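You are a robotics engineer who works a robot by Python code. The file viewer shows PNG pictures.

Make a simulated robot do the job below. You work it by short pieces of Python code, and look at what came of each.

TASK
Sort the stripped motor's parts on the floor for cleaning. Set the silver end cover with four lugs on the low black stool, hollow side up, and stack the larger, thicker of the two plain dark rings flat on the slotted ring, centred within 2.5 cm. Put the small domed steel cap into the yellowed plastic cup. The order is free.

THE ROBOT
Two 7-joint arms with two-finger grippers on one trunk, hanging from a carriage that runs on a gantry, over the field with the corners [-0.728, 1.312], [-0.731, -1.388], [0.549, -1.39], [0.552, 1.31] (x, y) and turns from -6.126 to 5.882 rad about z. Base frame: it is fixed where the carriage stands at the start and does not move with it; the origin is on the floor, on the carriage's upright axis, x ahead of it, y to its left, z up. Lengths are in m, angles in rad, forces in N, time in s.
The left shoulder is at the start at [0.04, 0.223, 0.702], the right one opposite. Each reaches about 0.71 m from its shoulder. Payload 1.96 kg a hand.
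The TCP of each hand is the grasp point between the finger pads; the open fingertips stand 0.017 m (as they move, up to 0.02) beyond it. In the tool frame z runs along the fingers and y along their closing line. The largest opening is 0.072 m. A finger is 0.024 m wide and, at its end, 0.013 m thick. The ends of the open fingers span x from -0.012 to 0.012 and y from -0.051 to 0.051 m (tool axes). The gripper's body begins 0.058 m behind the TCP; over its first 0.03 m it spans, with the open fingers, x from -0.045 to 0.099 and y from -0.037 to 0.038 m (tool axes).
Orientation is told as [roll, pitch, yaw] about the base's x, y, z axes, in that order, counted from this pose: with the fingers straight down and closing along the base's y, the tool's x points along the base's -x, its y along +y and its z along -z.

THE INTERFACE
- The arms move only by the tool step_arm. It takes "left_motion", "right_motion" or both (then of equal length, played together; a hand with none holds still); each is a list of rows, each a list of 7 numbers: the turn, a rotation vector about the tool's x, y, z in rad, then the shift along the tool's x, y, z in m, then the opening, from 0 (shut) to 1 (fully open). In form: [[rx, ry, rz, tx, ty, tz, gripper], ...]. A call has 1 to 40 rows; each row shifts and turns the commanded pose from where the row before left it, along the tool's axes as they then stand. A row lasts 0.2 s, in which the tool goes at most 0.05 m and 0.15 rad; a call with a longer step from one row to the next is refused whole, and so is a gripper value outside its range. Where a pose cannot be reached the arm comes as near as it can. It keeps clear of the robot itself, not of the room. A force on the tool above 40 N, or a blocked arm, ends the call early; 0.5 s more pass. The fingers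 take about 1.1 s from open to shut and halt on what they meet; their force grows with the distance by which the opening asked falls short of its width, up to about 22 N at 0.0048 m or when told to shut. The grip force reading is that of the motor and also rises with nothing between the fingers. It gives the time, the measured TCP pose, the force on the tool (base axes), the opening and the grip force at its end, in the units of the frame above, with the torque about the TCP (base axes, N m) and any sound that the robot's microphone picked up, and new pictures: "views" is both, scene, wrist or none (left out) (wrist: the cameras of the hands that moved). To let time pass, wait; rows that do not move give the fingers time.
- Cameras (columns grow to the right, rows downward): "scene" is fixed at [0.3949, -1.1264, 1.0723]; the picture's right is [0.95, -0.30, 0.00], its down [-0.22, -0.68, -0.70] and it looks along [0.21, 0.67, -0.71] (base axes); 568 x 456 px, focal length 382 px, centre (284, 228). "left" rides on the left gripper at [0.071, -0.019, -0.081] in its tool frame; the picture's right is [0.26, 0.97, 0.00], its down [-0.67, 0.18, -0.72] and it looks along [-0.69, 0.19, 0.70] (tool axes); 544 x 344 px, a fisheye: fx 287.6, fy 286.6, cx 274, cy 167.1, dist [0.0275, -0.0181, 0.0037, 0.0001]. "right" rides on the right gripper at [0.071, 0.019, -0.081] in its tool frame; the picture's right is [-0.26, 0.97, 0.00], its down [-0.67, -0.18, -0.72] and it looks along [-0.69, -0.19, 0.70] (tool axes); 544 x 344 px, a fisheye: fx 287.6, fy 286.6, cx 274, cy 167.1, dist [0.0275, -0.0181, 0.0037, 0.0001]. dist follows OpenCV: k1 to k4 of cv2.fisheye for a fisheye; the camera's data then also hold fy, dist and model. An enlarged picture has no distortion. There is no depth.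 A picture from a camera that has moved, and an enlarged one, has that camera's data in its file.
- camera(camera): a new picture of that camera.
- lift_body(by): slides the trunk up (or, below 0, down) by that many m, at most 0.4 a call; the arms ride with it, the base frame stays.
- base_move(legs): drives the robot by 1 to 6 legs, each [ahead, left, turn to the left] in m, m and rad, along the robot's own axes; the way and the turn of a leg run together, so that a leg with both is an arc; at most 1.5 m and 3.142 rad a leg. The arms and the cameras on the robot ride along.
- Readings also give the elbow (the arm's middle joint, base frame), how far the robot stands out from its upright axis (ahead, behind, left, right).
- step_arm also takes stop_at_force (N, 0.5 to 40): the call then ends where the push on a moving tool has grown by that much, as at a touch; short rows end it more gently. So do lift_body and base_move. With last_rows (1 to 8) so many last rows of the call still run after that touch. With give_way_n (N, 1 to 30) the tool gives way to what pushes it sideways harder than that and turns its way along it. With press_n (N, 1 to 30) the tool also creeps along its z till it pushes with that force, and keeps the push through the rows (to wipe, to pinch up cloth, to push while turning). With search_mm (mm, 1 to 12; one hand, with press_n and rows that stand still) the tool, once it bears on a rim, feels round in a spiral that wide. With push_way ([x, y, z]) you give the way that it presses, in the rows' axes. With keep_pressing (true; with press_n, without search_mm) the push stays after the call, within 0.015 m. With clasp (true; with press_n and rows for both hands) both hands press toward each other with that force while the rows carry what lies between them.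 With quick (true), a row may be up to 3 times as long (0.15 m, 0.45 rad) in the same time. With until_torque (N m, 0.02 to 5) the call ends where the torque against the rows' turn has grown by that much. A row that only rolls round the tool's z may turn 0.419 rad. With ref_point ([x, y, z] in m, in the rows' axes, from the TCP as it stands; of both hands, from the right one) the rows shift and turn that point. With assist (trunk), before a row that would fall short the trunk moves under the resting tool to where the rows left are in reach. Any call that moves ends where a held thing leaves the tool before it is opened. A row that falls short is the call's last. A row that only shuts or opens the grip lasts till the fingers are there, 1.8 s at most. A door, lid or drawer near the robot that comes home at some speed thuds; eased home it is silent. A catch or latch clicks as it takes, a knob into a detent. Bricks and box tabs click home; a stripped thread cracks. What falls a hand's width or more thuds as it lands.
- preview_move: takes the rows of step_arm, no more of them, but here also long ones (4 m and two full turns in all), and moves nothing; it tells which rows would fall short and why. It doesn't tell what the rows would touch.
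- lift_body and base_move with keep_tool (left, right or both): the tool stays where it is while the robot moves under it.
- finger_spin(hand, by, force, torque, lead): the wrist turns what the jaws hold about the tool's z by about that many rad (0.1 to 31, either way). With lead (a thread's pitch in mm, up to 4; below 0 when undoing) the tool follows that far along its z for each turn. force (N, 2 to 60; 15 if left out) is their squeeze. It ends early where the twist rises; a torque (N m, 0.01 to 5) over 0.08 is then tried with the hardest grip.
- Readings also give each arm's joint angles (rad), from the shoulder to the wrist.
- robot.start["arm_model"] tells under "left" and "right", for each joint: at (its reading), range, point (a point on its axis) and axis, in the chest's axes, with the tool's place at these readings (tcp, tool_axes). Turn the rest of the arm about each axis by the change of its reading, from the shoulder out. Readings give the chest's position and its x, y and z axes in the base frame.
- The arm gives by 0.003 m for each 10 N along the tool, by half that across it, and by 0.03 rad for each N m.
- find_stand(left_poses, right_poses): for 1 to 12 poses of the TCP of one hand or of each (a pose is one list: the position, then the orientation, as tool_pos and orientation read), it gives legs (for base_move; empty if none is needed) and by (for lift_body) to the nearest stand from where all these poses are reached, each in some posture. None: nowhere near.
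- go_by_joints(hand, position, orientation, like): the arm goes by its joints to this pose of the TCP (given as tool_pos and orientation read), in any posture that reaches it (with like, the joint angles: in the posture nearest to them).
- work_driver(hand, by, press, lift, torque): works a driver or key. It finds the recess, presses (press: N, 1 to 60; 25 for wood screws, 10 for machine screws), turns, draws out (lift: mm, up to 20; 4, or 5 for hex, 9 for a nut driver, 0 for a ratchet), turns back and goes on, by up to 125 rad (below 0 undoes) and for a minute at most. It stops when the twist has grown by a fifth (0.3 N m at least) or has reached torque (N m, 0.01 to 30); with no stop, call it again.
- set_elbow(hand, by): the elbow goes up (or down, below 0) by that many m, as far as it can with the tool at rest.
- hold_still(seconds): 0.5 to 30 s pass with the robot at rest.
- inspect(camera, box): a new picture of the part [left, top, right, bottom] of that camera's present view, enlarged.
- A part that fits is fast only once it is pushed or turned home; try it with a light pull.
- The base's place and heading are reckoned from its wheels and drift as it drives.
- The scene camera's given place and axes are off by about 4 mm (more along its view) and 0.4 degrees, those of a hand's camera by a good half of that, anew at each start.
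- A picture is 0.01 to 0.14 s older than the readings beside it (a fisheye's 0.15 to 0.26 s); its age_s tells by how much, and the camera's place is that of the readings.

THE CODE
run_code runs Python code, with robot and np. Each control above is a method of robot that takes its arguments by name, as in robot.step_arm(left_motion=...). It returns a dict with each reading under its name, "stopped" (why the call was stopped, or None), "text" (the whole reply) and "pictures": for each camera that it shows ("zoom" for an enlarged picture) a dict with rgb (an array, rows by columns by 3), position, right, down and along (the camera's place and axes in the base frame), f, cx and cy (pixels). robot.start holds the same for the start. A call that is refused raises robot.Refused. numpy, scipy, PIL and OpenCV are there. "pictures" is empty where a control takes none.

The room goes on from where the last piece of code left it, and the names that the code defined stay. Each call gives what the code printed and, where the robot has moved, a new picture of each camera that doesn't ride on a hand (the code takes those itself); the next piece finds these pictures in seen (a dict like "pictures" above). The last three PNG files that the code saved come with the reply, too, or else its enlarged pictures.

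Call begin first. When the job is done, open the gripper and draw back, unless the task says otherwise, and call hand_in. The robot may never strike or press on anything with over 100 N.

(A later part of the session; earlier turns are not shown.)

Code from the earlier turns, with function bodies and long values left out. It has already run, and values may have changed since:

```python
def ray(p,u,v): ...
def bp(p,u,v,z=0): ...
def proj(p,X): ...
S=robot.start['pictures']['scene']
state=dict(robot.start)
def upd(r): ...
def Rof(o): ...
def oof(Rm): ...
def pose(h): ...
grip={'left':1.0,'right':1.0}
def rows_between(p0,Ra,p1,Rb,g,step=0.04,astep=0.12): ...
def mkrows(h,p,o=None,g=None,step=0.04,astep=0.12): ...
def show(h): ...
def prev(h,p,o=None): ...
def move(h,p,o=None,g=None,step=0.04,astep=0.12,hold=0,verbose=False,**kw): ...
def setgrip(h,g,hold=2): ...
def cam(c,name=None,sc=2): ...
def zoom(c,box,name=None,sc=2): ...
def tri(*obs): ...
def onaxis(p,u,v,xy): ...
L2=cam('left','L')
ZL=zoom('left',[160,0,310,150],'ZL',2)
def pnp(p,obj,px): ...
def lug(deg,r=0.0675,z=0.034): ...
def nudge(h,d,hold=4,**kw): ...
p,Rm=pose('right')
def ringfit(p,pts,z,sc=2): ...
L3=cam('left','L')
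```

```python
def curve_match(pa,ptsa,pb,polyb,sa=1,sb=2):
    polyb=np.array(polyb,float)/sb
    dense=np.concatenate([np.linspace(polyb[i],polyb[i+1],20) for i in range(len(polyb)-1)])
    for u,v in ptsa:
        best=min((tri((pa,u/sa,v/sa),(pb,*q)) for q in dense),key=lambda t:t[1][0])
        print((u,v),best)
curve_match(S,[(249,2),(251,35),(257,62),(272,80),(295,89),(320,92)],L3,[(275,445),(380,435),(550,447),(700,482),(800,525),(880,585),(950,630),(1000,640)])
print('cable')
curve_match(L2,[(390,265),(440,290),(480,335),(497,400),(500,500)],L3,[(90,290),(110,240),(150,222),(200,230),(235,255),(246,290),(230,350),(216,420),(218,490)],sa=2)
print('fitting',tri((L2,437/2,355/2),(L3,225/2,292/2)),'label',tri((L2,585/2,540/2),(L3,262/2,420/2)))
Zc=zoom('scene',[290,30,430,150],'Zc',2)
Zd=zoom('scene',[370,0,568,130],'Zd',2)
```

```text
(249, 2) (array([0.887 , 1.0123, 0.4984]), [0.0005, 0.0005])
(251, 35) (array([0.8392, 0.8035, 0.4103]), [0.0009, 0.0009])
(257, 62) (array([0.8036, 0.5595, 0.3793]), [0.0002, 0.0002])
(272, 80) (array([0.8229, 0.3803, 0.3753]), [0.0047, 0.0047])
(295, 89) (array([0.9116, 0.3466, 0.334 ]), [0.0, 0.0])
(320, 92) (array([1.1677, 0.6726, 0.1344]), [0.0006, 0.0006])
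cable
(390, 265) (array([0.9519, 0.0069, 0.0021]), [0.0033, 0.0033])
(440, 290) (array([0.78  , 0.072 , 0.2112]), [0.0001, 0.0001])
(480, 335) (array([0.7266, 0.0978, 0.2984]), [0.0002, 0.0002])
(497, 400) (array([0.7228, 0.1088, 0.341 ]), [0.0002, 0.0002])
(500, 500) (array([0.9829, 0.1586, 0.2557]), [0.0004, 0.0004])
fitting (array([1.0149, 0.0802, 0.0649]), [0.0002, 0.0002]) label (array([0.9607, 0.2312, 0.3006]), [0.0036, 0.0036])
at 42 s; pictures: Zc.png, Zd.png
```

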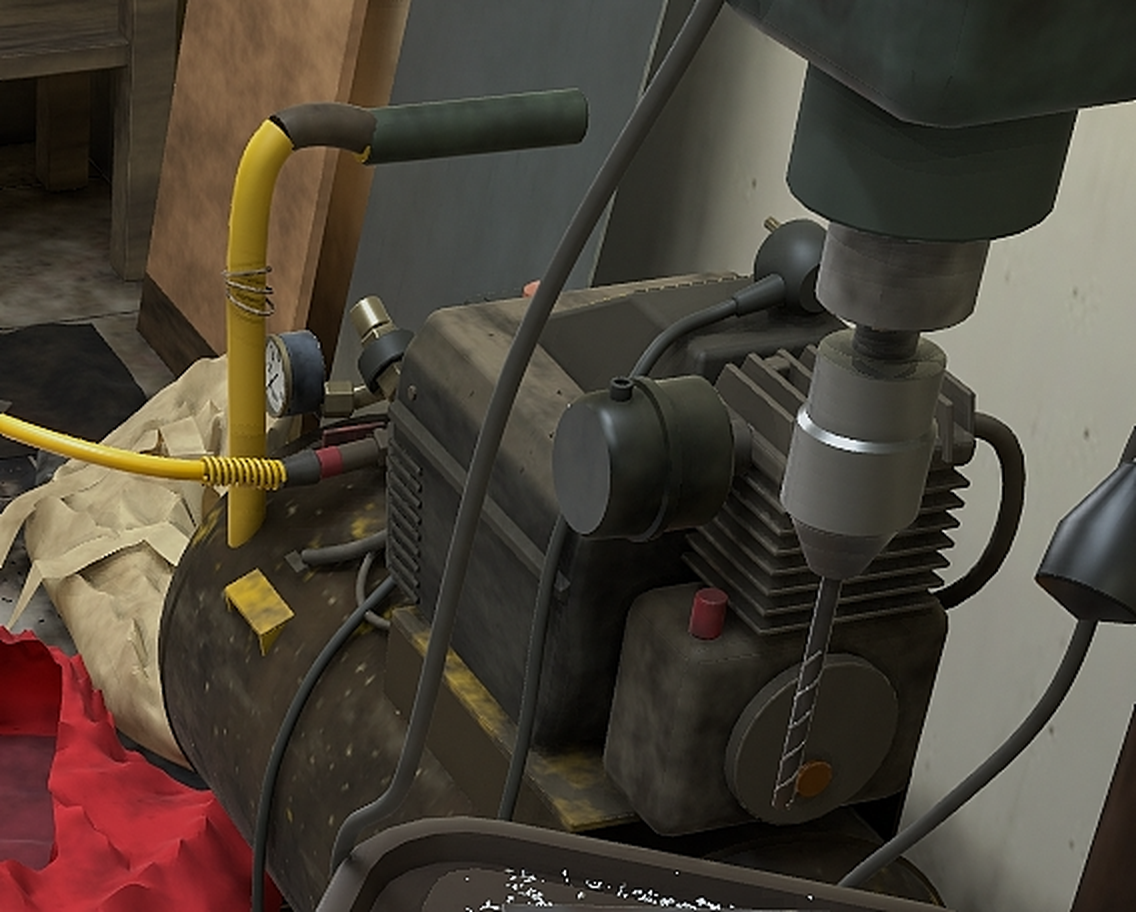

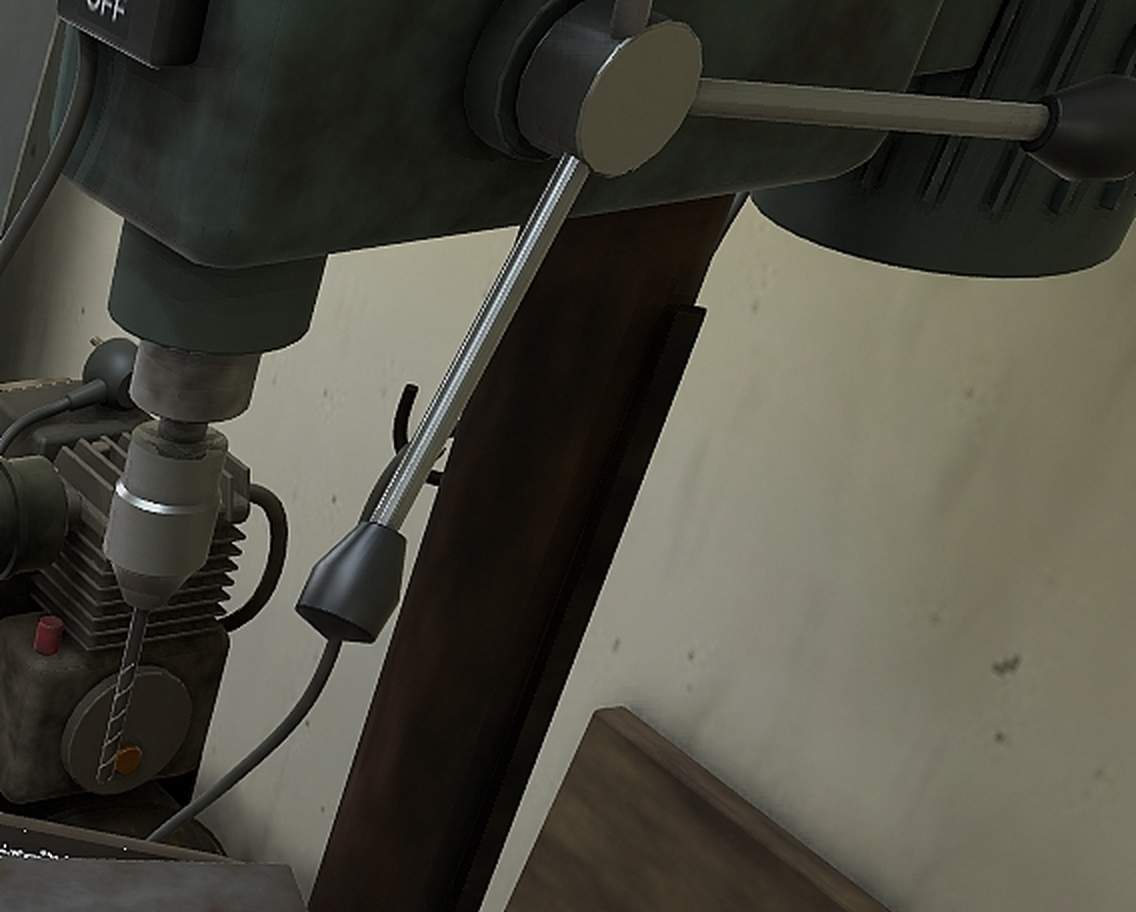

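```python
def drive(x,y,th=None,turn_first=True,**kw):
    bx,by,h=state['robot x, y, heading']
    if th is None: th=h
    legs=[]
    hh=th if turn_first else h
    d=np.array([[np.cos(hh),np.sin(hh)],[-np.sin(hh),np.cos(hh)]])@np.array([x-bx,y-by])
    tr=[[float(d[0]),float(d[1]),0]] if np.linalg.norm(d)>0.002 else []
    tu=[[0,0,float(th-h)]] if abs(th-h)>0.005 else []
    legs=tu+tr if turn_first else tr+tu
    r=upd(robot.base_move(legs=legs,**kw))
    print('base',state['robot x, y, heading'],'stopped',r['stopped']);show('left');show('right');return r
drive(0.36,0.2,np.radians(60))
move('right',[0.68,0.12,0.30],[0,0.1,0.0],hold=2)
R10=cam('right','R')
```

```text
base [0.3611, 0.2077, 1.061] stopped None
left pos [0.4094, 0.6167, 0.5734] ori [0.001, 0.0, 1.064] F [0.6, -0.1, 0.8] T [0.01, 0.02, 0.02] gap 0.0718 gf 0.1 elbow [0.2999, 0.5335, 0.9788] stopped None
right pos [0.6648, 0.2415, 0.369] ori [0.0, 0.302, 1.058] F [1.3, 0.6, -0.3] T [-0.01, -0.04, -0.02] gap 0.0713 gf 0.1 elbow [0.6878, 0.3662, 0.7946] stopped None
right pos [0.6793, 0.1227, 0.2994] ori [0.0, 0.103, 0.001] F [0.5, -0.7, -0.5] T [0.01, -0.02, 0.04] gap 0.0713 gf 0.0 elbow [0.7733, 0.2387, 0.7044] stopped None
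at 49 s; pictures: scene, R.png
```

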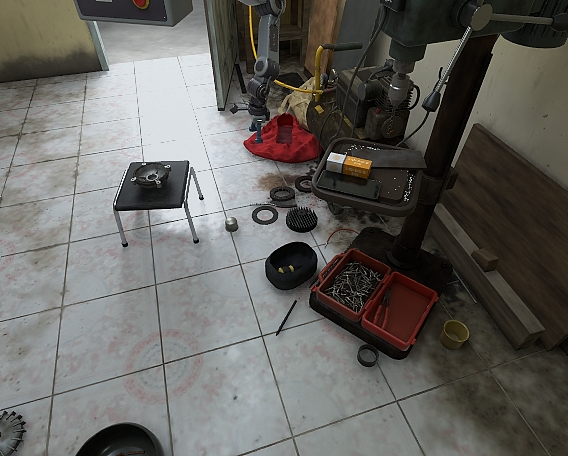

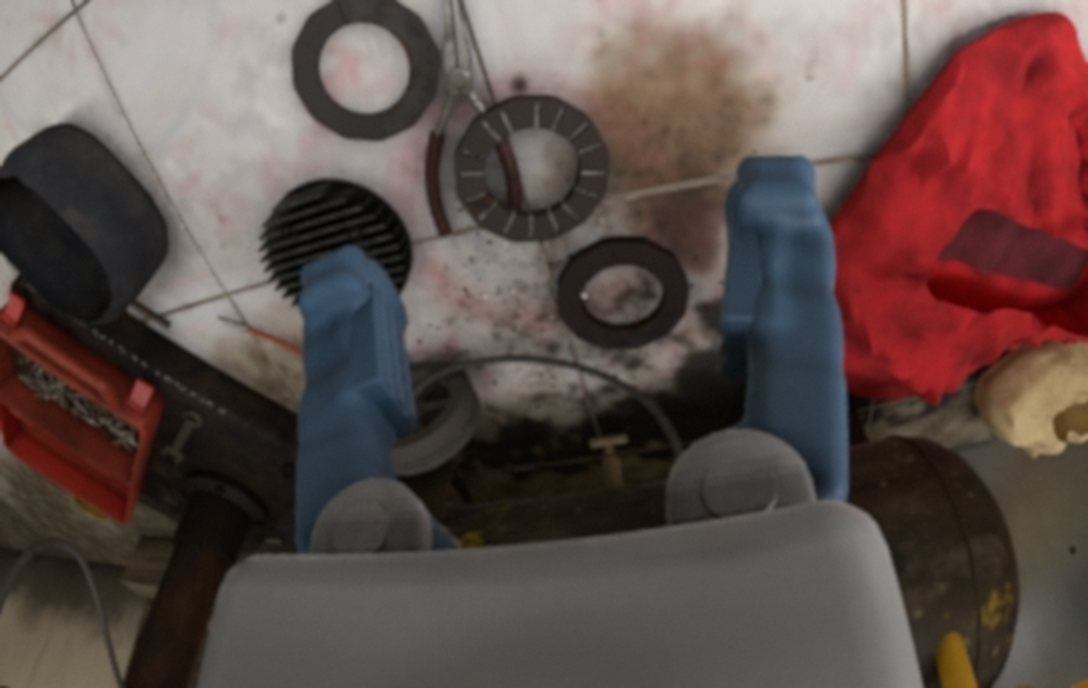

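```python
cabL3=[(90,290),(110,240),(150,222),(200,230),(235,255),(246,290),(230,350),(216,420),(218,490)]
cabL2=[(385,263),(440,290),(480,335),(497,400),(500,500),(500,540)]
curve_match(R10,[(415,390),(470,362),(530,358),(600,375),(650,410),(680,445)],L3,cabL3,sa=2)
print()
curve_match(Zc,[(390,585),(320,665),(275,760),(260,900)],L2,cabL2,sa=2)
curve_match(Zc,[(390,585),(320,665),(275,760),(260,900)],L3,cabL3,sa=2)
ZR=zoom('right',[210,35,360,185],'ZR',2)
ZT=zoom('scene',[245,168,325,232],'ZT',2)
```

```text
(415, 390) (array([ 1.0033, -0.1273, -0.0406]), [0.0001, 0.0001])
(470, 362) (array([0.8291, 0.0287, 0.1428]), [0.0048, 0.0048])
(530, 358) (array([0.9241, 0.0321, 0.0356]), [0.0024, 0.0024])
(600, 375) (array([0.7221, 0.123 , 0.2773]), [0.0002, 0.0002])
(650, 410) (array([0.9525, 0.1236, 0.0863]), [0.0, 0.0])
(680, 445) (array([0.6877, 0.1409, 0.3324]), [0.0001, 0.0001])

(390, 585) (array([1.0274, 0.1745, 0.297 ]), [0.0205, 0.0205])
(320, 665) (array([0.988 , 0.1612, 0.287 ]), [0.0003, 0.0003])
(275, 760) (array([0.9627, 0.1531, 0.2389]), [0.0001, 0.0001])
(260, 900) (array([0.9561, 0.1442, 0.1564]), [0.0004, 0.0004])
(390, 585) (array([1.0273, 0.1669, 0.3246]), [0.001, 0.001])
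(320, 665) (array([0.9886, 0.1625, 0.2858]), [0.0001, 0.0001])
(275, 760) (array([0.9653, 0.1595, 0.2343]), [0.0003, 0.0003])
(260, 900) (array([0.958 , 0.1473, 0.155 ]), [0.0005, 0.0005])
at 49 s; pictures: ZR.png, ZT.png
```

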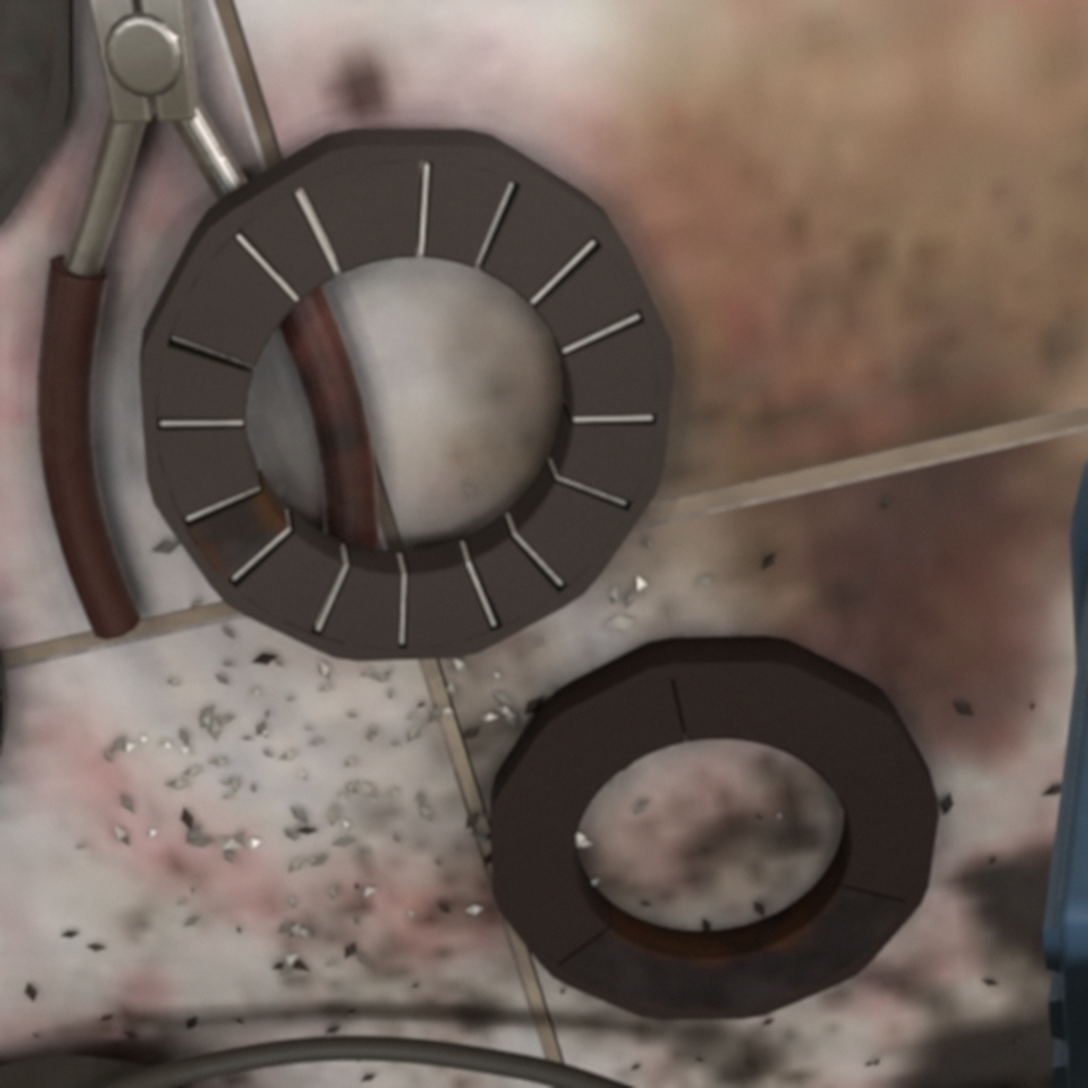

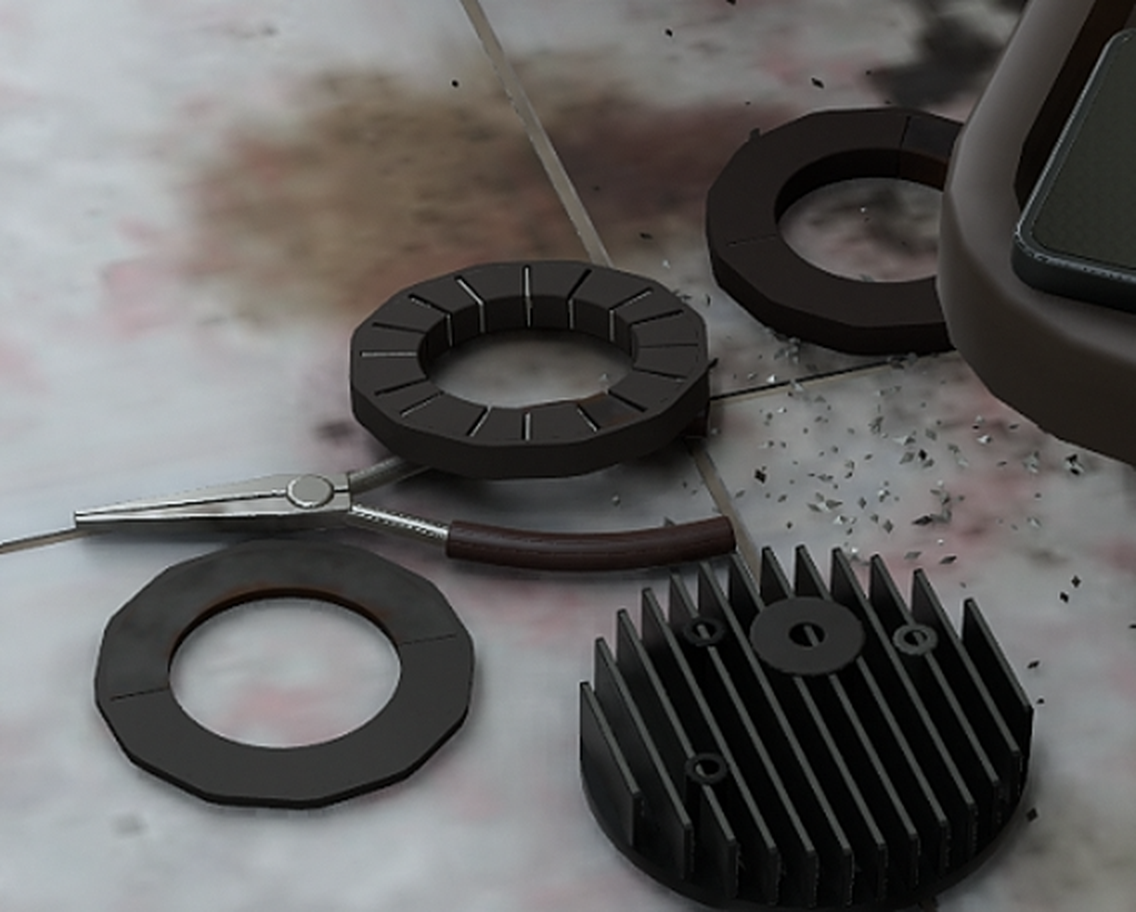

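```python
sR=[(427,163),(515,184),(596,241),(640,316),(653,418),(627,503),(563,586),(496,627),(402,645),(318,630),(233,580),(188,520),(160,424),(172,340),(238,236),(299,190)]
sL=[(696,489),(739,526),(768,581),(773,633),(752,694),(712,736),(649,765),(598,769),(535,755),(486,722),(448,667),(440,619),(454,554),(488,508),(563,471),(612,465)]
sT=[(361,354),(374,324),(411,297),(458,279),(527,266),(587,270),(651,290),(680,312),(697,346),(683,380),(644,411),(599,431),(527,439),(469,436),(403,415),(376,394)]
def planefit(X):
    c=X.mean(0);u,s,vt=np.linalg.svd(X-c);n=vt[2]*np.sign(vt[2][2]);return c,n,np.degrees(np.arccos(n[2])),np.linalg.norm(X-c,axis=1).mean()
for A,a in ((ZR,sR),(ZL,sL)):
    T=[tri((A,p[0]/2,p[1]/2),(ZT,q[0]/2,q[1]/2)) for p,q in zip(a,sT)]
    X=np.array([t[0] for t in T]);print(planefit(X),max(t[1][0] for t in T))
    if A is ZR: Xslot=X
print('thick marks',tri((ZR,674/2,680/2),(ZT,726/2,244/2)),tri((ZR,684/2,732/2),(ZT,778/2,235/2)),tri((ZR,838/2,885/2),(ZT,902/2,148/2)),tri((ZR,904/2,901/2),(ZT,907/2,118/2)))
print('floor ref spot',tri((ZR,360/2,88/2),(ZT,335/2,432/2)),tri((ZR,768/2,560/2),(ZT,664/2,158/2)),tri((ZR,963/2,708/2),(ZT,817/2,82/2)))
for z in (0.01,0.014):
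  print('thick out',ringfit(ZR,[(492,815),(494,890),(545,968),(655,1015),(755,1017),(865,970),(922,897),(937,810),(880,705),(780,662),(660,662),(540,725)],z))
  print('thick in',ringfit(ZR,[(575,850),(615,770),(715,738),(815,770),(851,840),(820,915),(715,958),(615,930)],z))
print('thin',ringfit(ZT,[(95,680),(105,630),(165,570),(240,543),(335,540),(410,562),(460,605),(475,660),(465,712),(410,772),(320,800),(215,797),(130,755)],0.003))
print('thick',ringfit(ZT,[(706,205),(735,155),(815,113),(895,108),(860,322),(775,297),(712,250)],0.012))
```

```text
(array([0.7698, 0.0771, 0.0146]), array([0.0013, 0.1728, 0.985 ]), np.float64(9.949513098887255), np.float64(0.05117978565086012)) 0.0018
(array([0.7719, 0.0777, 0.0156]), array([0.0028, 0.1633, 0.9866]), np.float64(9.402481048661427), np.float64(0.05057812642493992)) 0.0037
thick marks (array([0.8479, 0.1177, 0.0069]), [0.0021, 0.0021]) (array([0.8641, 0.1173, 0.0061]), [0.0012, 0.0012]) (array([0.9163, 0.1461, 0.0075]), [0.0022, 0.0022]) (array([0.9242, 0.1612, 0.0074]), [0.0031, 0.0031])
floor ref spot (array([ 0.7102,  0.0831, -0.0071]), [0.0008, 0.0008]) (array([0.8281, 0.1447, 0.0175]), [0.0078, 0.0078]) (array([ 0.892 ,  0.185 , -0.0002]), [0.0107, 0.0107])
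thick out (array([0.8993, 0.1178]), np.float64(0.1116), array([-0.0003, -0.0005, -0.0002, -0.0007,  0.0008,  0.001 , -0.0004,
       -0.0008,  0.    , -0.0004,  0.0005,  0.0009]))
thick in (array([0.8996, 0.1177]), np.float64(0.0682), array([-0.0002,  0.0009, -0.0003, -0.0004, -0.0001,  0.0006, -0.0001,
       -0.0003]))
thick out (array([0.8963, 0.118 ]), np.float64(0.1104), array([-0.0003, -0.0005, -0.0002, -0.0006,  0.0008,  0.001 , -0.0004,
       -0.0008,  0.    , -0.0004,  0.0005,  0.0009]))
thick in (array([0.8966, 0.118 ]), np.float64(0.0675), array([-0.0002,  0.0009, -0.0003, -0.0004, -0.0001,  0.0006, -0.0001,
       -0.0003]))
thin (array([ 0.6649, -0.0229]), np.float64(0.111), array([-0.0007, -0.0003, -0.0001, -0.0002,  0.0003,  0.0011,  0.0005,
       -0.0014, -0.0008,  0.0007, -0.0002,  0.0005,  0.0006]))
thick (array([0.8932, 0.1104]), np.float64(0.1068), array([-0.0001, -0.0011,  0.0001,  0.0003, -0.    , -0.0008,  0.0015]))
at 49 s; pictures: none, as the robot has not moved
```

```python
X,e=tri((R10,948/2,636/2),(Zc,240/2,545/2));print('post base',X,e)
print('post top',onaxis(Zc,262/2,130/2,X[:2]))
print('hose end',tri((L3,243/2,503/2),(Zc,330/2,462/2)))
print('motor corner',tri((L3,205/2,480/2),(Zc,400/2,590/2)),tri((L3,190/2,600/2),(Zc,435/2,315/2)))
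print(bp(L2,180/2,352/2,0.0))
print(proj(R10,bp(L2,180/2,352/2,0.0))*2,proj(S,bp(L2,180/2,352/2,0.0)))
move('right',[0.66,0.15,0.19],[0,0.0,np.radians(60)],hold=2)
R11=cam('right','R')
```

```text
post base [0.9942 0.2979 0.2925] [0.0045, 0.0045]
post top [0.9926 0.2986 0.5127]
hose end (array([1.014 , 0.2207, 0.3787]), [0.0097, 0.0097])
motor corner (array([1.0332, 0.1545, 0.3443]), [0.0176, 0.0176]) (array([1.0443, 0.176 , 0.4868]), [0.0243, 0.0243])
[ 1.1956 -0.3119  0.    ]
[[349.747  524.3187]] [[417.5772 235.7838]]
right pos [0.6602, 0.1492, 0.1896] ori [0.004, 0.005, 1.049] F [-0.2, -0.6, -0.2] T [0.0, -0.02, -0.03] gap 0.0713 gf 0.1 elbow [0.67, 0.2499, 0.6183] stopped None
at 52 s; pictures: scene, R.png
```

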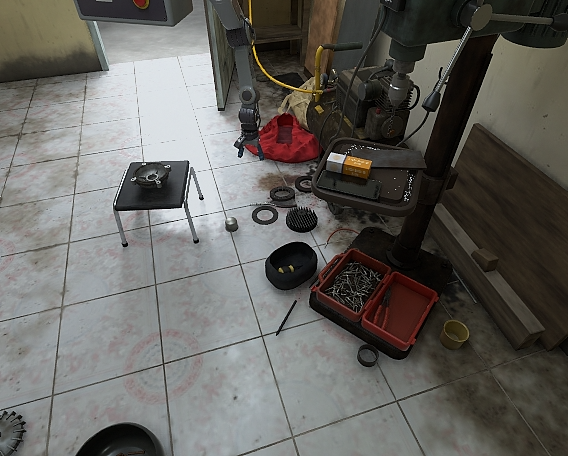

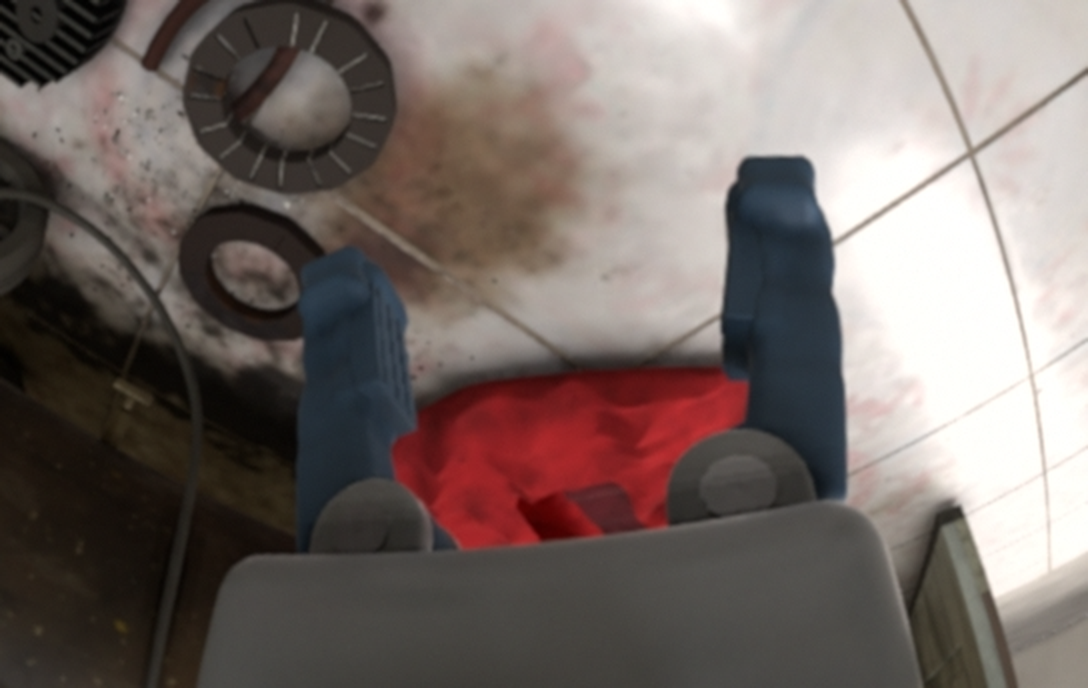

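```python
drive(0.53,0.145)
r=upd(robot.lift_body(by=-0.08));show('right');print(state['trunk travel left (down, up)'])
yawr=np.radians(60)
move('right',[0.84,0.11,0.10],[0,0,yawr],g=0.62,step=0.02,hold=2)
R12=cam('right','R')
```

```text
base [0.5244, 0.1469, 1.066] stopped None
left pos [0.5795, 0.5512, 0.5752] ori [0.0, 0.0, 1.061] F [-0.3, -0.6, -0.6] T [-0.01, 0.0, 0.02] gap 0.0718 gf 0.0 elbow [0.4674, 0.4734, 0.9811] stopped None
right pos [0.8297, 0.084, 0.189] ori [0.003, 0.004, 1.043] F [-0.7, -0.4, -0.3] T [0.02, 0.03, -0.04] gap 0.0713 gf 0.1 elbow [0.8375, 0.1863, 0.6182] stopped None
right pos [0.8291, 0.0855, 0.1098] ori [0.003, 0.004, 1.043] F [0.2, -0.5, 0.4] T [-0.04, 0.02, 0.04] gap 0.0713 gf 0.1 elbow [0.8404, 0.1863, 0.5375] stopped None
[-0.075, 0.765]
right pos [0.8393, 0.109, 0.0988] ori [0.003, 0.004, 1.043] F [0.5, -0.1, 0.2] T [0.0, 0.0, 0.03] gap 0.0446 gf 0.1 elbow [0.8355, 0.1831, 0.5377] stopped None
at 56 s; pictures: scene, R.png
```

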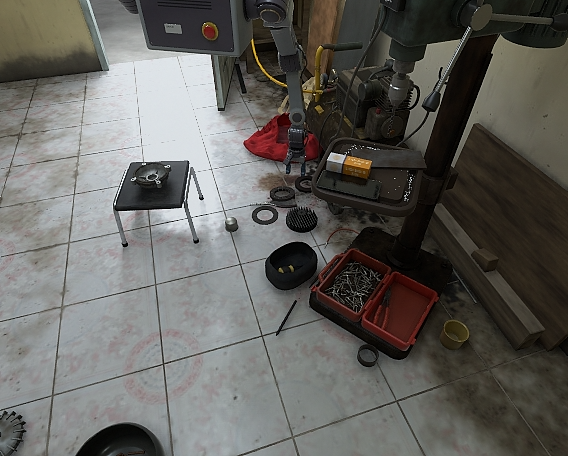

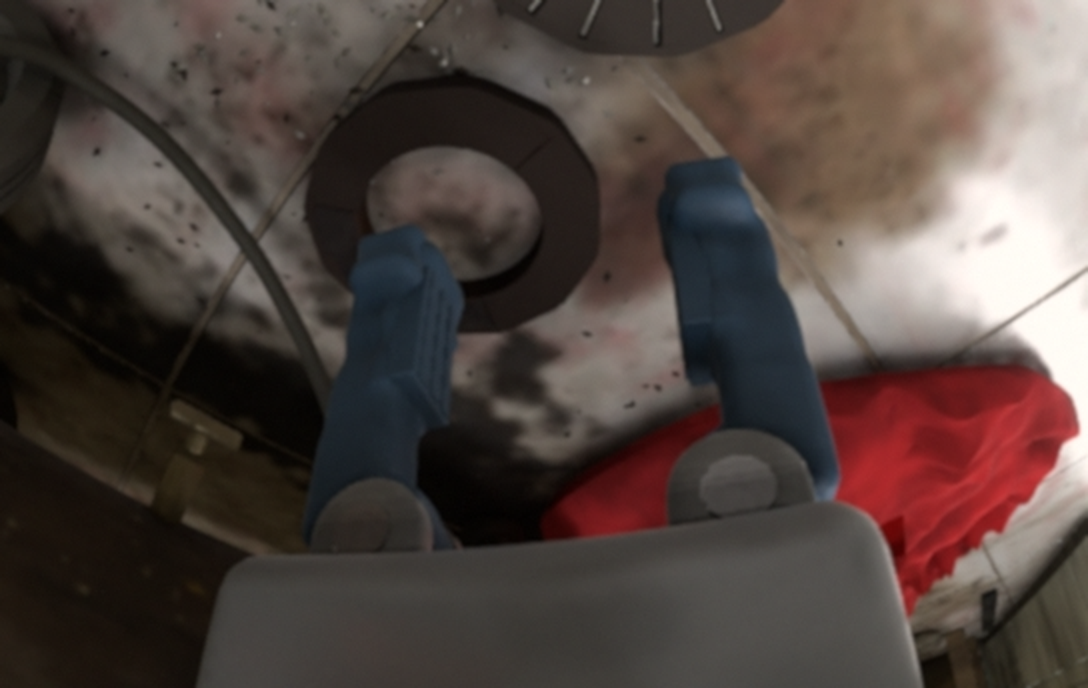

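```python
ZK=zoom('right',[140,20,320,180],'ZK',2)
print(ringfit(R12,[(368,205),(385,165),(440,146),(500,162),(540,205),(538,250),(500,288)],0.014))
print(ringfit(R12,[(306,205),(325,270),(500,331),(560,303),(598,250),(598,185)],0.014))
r=upd(robot.lift_body(by=-0.068,keep_tool='right'));show('right');print(state['trunk travel left (down, up)'])
```

```text
(array([0.8912, 0.1142]), np.float64(0.0641), array([-0.001 ,  0.001 ,  0.0002, -0.0006,  0.0001, -0.0002,  0.0004]))
(array([0.8923, 0.1137]), np.float64(0.1077), array([-0.0008,  0.0009, -0.0001, -0.0004, -0.    ,  0.0004]))
right pos [0.8399, 0.1097, 0.0989] ori [0.003, 0.002, 1.043] F [0.1, -0.1, 0.1] T [-0.04, -0.02, -0.03] gap 0.0446 gf 0.0 elbow [0.8565, 0.2333, 0.5155] stopped None
[-0.007, 0.833]
at 58 s; pictures: scene, ZK.png
```

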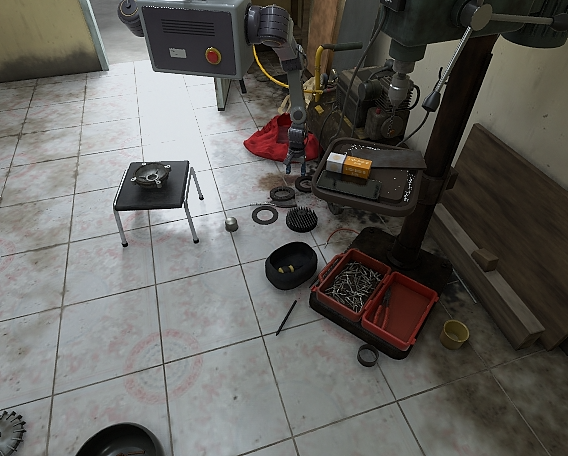

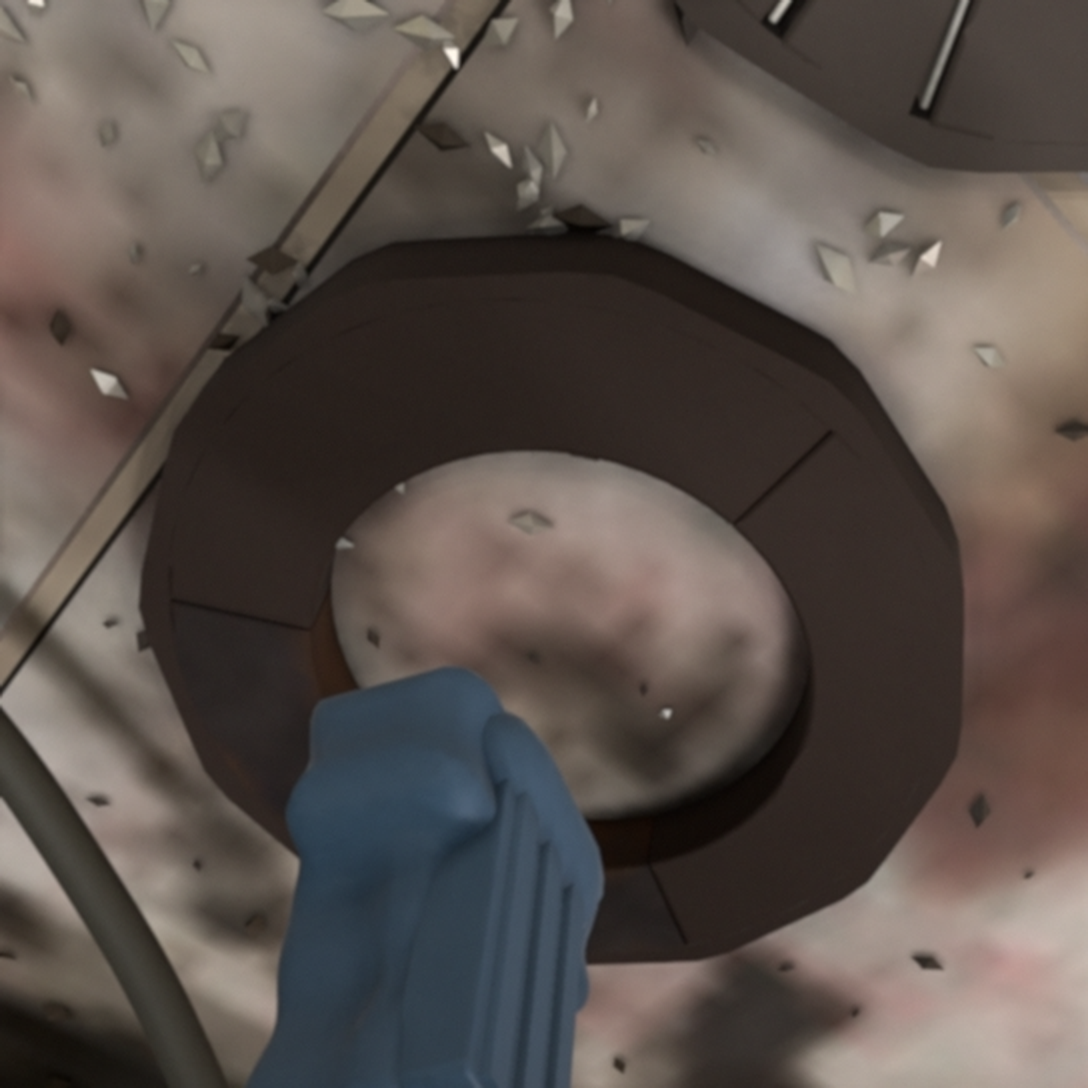

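```python
outK=[(140,600),(165,450),(390,276),(610,276),(830,380),(955,555),(960,750),(868,880),(718,957),(210,775)]
inK=[(310,630),(345,535),(430,467),(530,450),(640,468),(735,523),(800,620),(812,720),(760,815),(650,865)]
for z in (0.010,0.014):
    c,d,res=ringfit(ZK,outK,z);print(c,d,res)
    ci,di,res=ringfit(ZK,inK,z);print(ci,di,res)
    print([round(np.degrees(np.arctan2(*(bp(ZK,u/2,v/2,z)[:2]-ci)[::-1])),1) for u,v in outK])
# height from the vertical mark on the inner wall
Xb=bp(ZK,650/2,815/2,0.0);print(Xb,onaxis(ZK,650/2,865/2,Xb[:2]))
Xb=bp(ZK,830/2,343/2,0.0);print(Xb,onaxis(ZK,830/2,380/2,Xb[:2]))
```

```text
[0.8951 0.1159] 0.1113 [-0.0001  0.0001  0.0002 -0.0001  0.     -0.0001  0.0001 -0.0002  0.0003
 -0.0002]
[0.8953 0.116 ] 0.0683 [-0.     -0.0002  0.0002 -0.      0.0001  0.0001 -0.0005 -0.0001  0.0004
 -0.0001]
[np.float64(-59.4), np.float64(-83.0), np.float64(-122.0), np.float64(-147.2), np.float64(-175.4), np.float64(155.6), np.float64(123.2), np.float64(94.0), np.float64(63.5), np.float64(-29.3)]
[0.8926 0.1145] 0.1087 [-0.0001  0.0001  0.0002 -0.0001  0.     -0.0001  0.0001 -0.0002  0.0003
 -0.0002]
[0.8927 0.1146] 0.0667 [-0.     -0.0002  0.0002 -0.      0.0001  0.0001 -0.0004 -0.0001  0.0004
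 -0.0001]
[np.float64(-59.4), np.float64(-83.0), np.float64(-122.0), np.float64(-147.2), np.float64(-175.4), np.float64(155.6), np.float64(123.2), np.float64(94.0), np.float64(63.5), np.float64(-29.3)]
[0.9119 0.1437 0.    ] [0.9113 0.1444 0.0116]
[0.8395 0.1115 0.    ] [0.8396 0.1114 0.0102]
at 58 s; pictures: none, as the robot has not moved
```

```python
CR=np.array([0.8945,0.1156]);a=np.radians(139.4);yawr=a-np.pi/2
G=CR+0.0427*np.array([np.cos(a),np.sin(a)])
move('right',[*G,0.05],[0,0,yawr],g=0.56,step=0.015,hold=2,stop_at_force=8)
R13=cam('right','R')
p,Rm=pose('right')
print(proj(R13,[[*p[:2],0.011],[*G,0.011]])*2)
```

```text
right pos [0.8619, 0.1432, 0.052] ori [-0.001, -0.001, 0.868] F [1.2, -0.1, 0.4] T [0.0, -0.02, 0.02] gap 0.0409 gf 0.1 elbow [0.8562, 0.2057, 0.491] stopped None
[[548.806  203.7511]
 [549.0235 204.6136]]
at 61 s; pictures: scene, R.png
```

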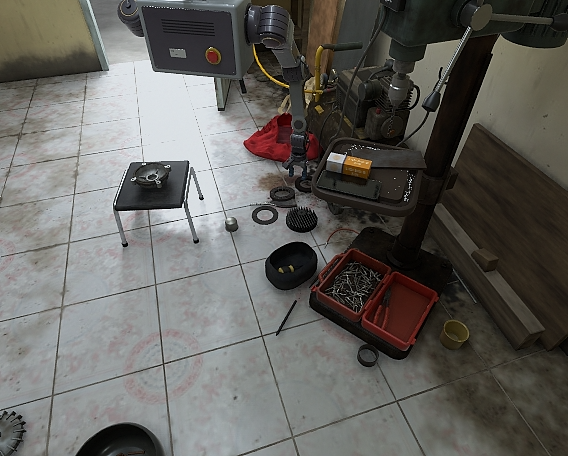

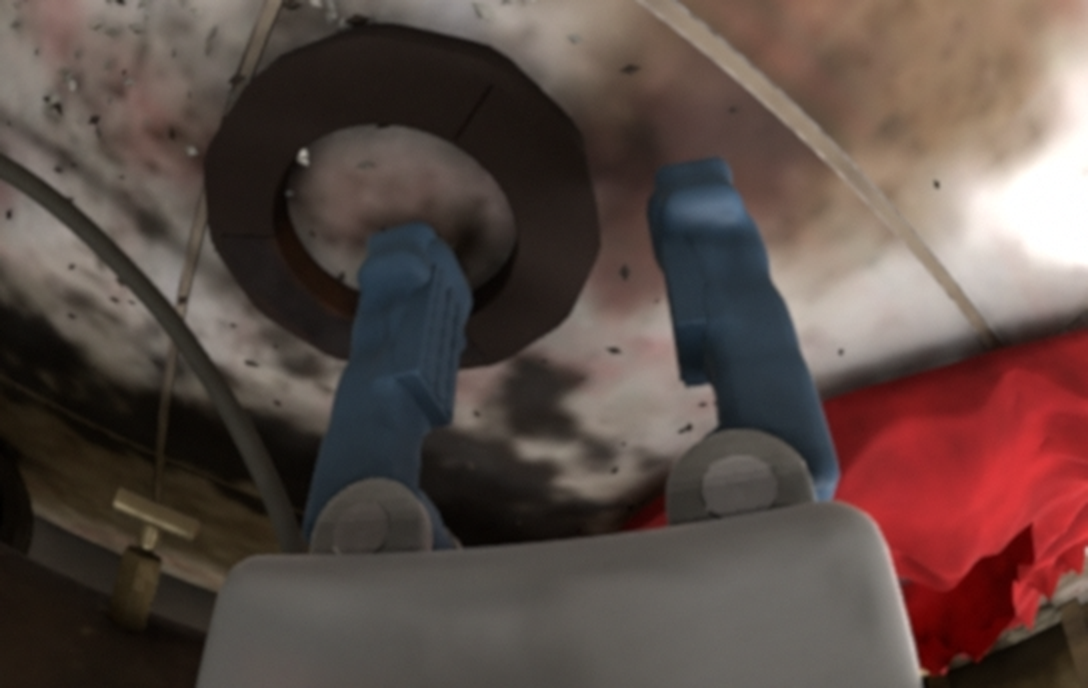

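```python
p,Rm=pose('right')
move('right',[*G,0.028],step=0.006,hold=2,stop_at_force=5)
r=move('right',[*G,0.016],step=0.001,hold=3,stop_at_force=3)
R14=cam('right','R')
```

```text
right pos [0.8613, 0.1428, 0.0256] ori [-0.001, -0.001, 0.868] F [0.0, -0.3, 0.5] T [-0.01, 0.0, -0.03] gap 0.0409 gf 0.0 elbow [0.8433, 0.1814, 0.4718] stopped None
t: 64.8
left_tool_pos: [0.5782, 0.554, 0.4256]
left_orientation: [0.0, 0.0, 1.061]
left_contact_force: [-0.5, -0.5, 0.3]
left_torque: [0.0, -0.02, 0.02]
left_finger_gap: 0.0718
left_finger_force: 0.0
left_joint angles: [2.286, -0.016, 0.278, 1.887, 0.215, -0.407, 0.11]
left_elbow: [0.4652, 0.4712, 0.8333]
right_tool_pos: [0.8623, 0.1428, 0.0197]
right_orientation: [0.001, -0.001, 0.868]
right_contact_force: [0.7, -0.1, -0.4]
right_torque: [0.0, -0.03, -0.02]
right_finger_gap: 0.0409
right_finger_force: 0.1
right_joint angles: [0.67, 0.134, -0.099, 0.827, -0.169, 0.162, 0.161]
right_elbow: [0.8432, 0.1754, 0.4627]
right joints allow a turn about the tool's z of: [5.061, -5.76]
trunk travel left (down, up): [-0.007, 0.833]
robot x, y, heading: [0.5248, 0.1468, 1.066]
stands out: [0.425, 0.094, 0.275, 0.335]
chest position: [0.5274, 0.1469, 0.6835]
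chest axes: [[0.4873, 0.8732, 0.0], [-0.8732, 0.4873, 0.0], [0.0, 0.0, 1.0]]
stopped in row 9 (right hand): the force on the tool changed by as much as was asked; the commanded pose now lies on the row's line, as far along as the tool got
right pos [0.8623, 0.1428, 0.0197] ori [0.001, -0.001, 0.868] F [0.7, -0.1, -0.4] T [0.0, -0.03, -0.02] gap 0.0409 gf 0.1 elbow [0.8432, 0.1754, 0.4627] stopped stopped in row 9 (right hand): the force on the tool changed by as much as was asked; the commanded pose now lies on the row's line, as far along as the tool got
at 65 s; pictures: scene, R.png
```

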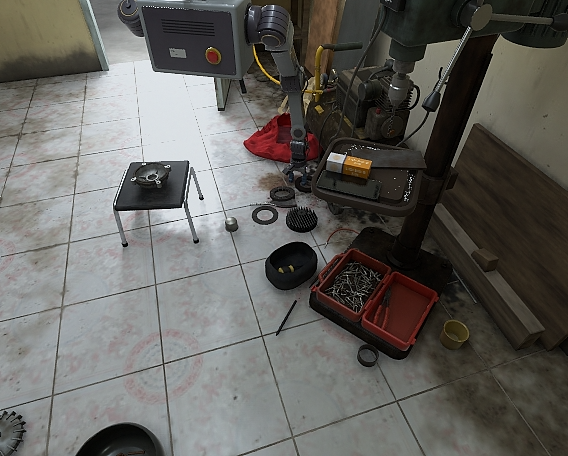

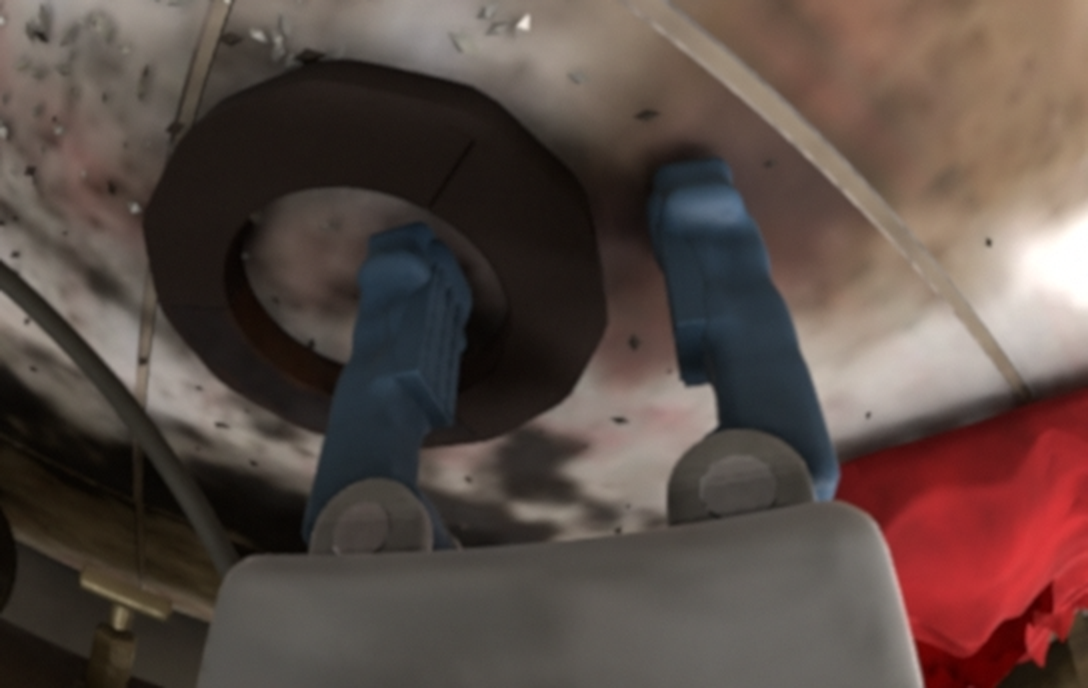

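```python
nudge('right',[0,0,0.0008],hold=2)
setgrip('right',0.36)
setgrip('right',0.0,hold=3)
R15=cam('right','R15')
p,Rm=pose('right');pg2=p.copy();Rg2=Rm.copy()
move('right',p+[0,0,0.03],step=0.005,hold=4)
R16=cam('right','R16')
ZT2=zoom('scene',[262,150,332,210],'ZT',2)
```

```text
right pos [0.8623, 0.1429, 0.0197] ori [0.001, -0.001, 0.868] F [-0.1, 0.5, 1.0] T [-0.03, 0.03, 0.03] gap 0.0409 gf 0.1 elbow [0.8432, 0.1754, 0.4627] stopped None
right pos [0.8623, 0.1428, 0.0196] ori [0.001, -0.001, 0.868] F [-0.1, -0.7, 0.1] T [0.01, 0.02, -0.01] gap 0.0258 gf 0.0 elbow [0.8432, 0.1754, 0.4627] stopped None
right pos [0.8628, 0.1432, 0.0195] ori [-0.003, -0.002, 0.871] F [0.8, 0.4, -0.7] T [-0.04, -0.06, 0.08] gap 0.0219 gf 22.1 elbow [0.8395, 0.175, 0.4647] stopped None
right pos [0.8617, 0.1433, 0.0507] ori [0.005, 0.0, 0.868] F [0.4, -0.1, -5.6] T [0.15, 0.14, -0.01] gap 0.0219 gf 21.5 elbow [0.8596, 0.2091, 0.4934] stopped None
at 70 s; pictures: scene, R15.png, R16.png, ZT.png
```

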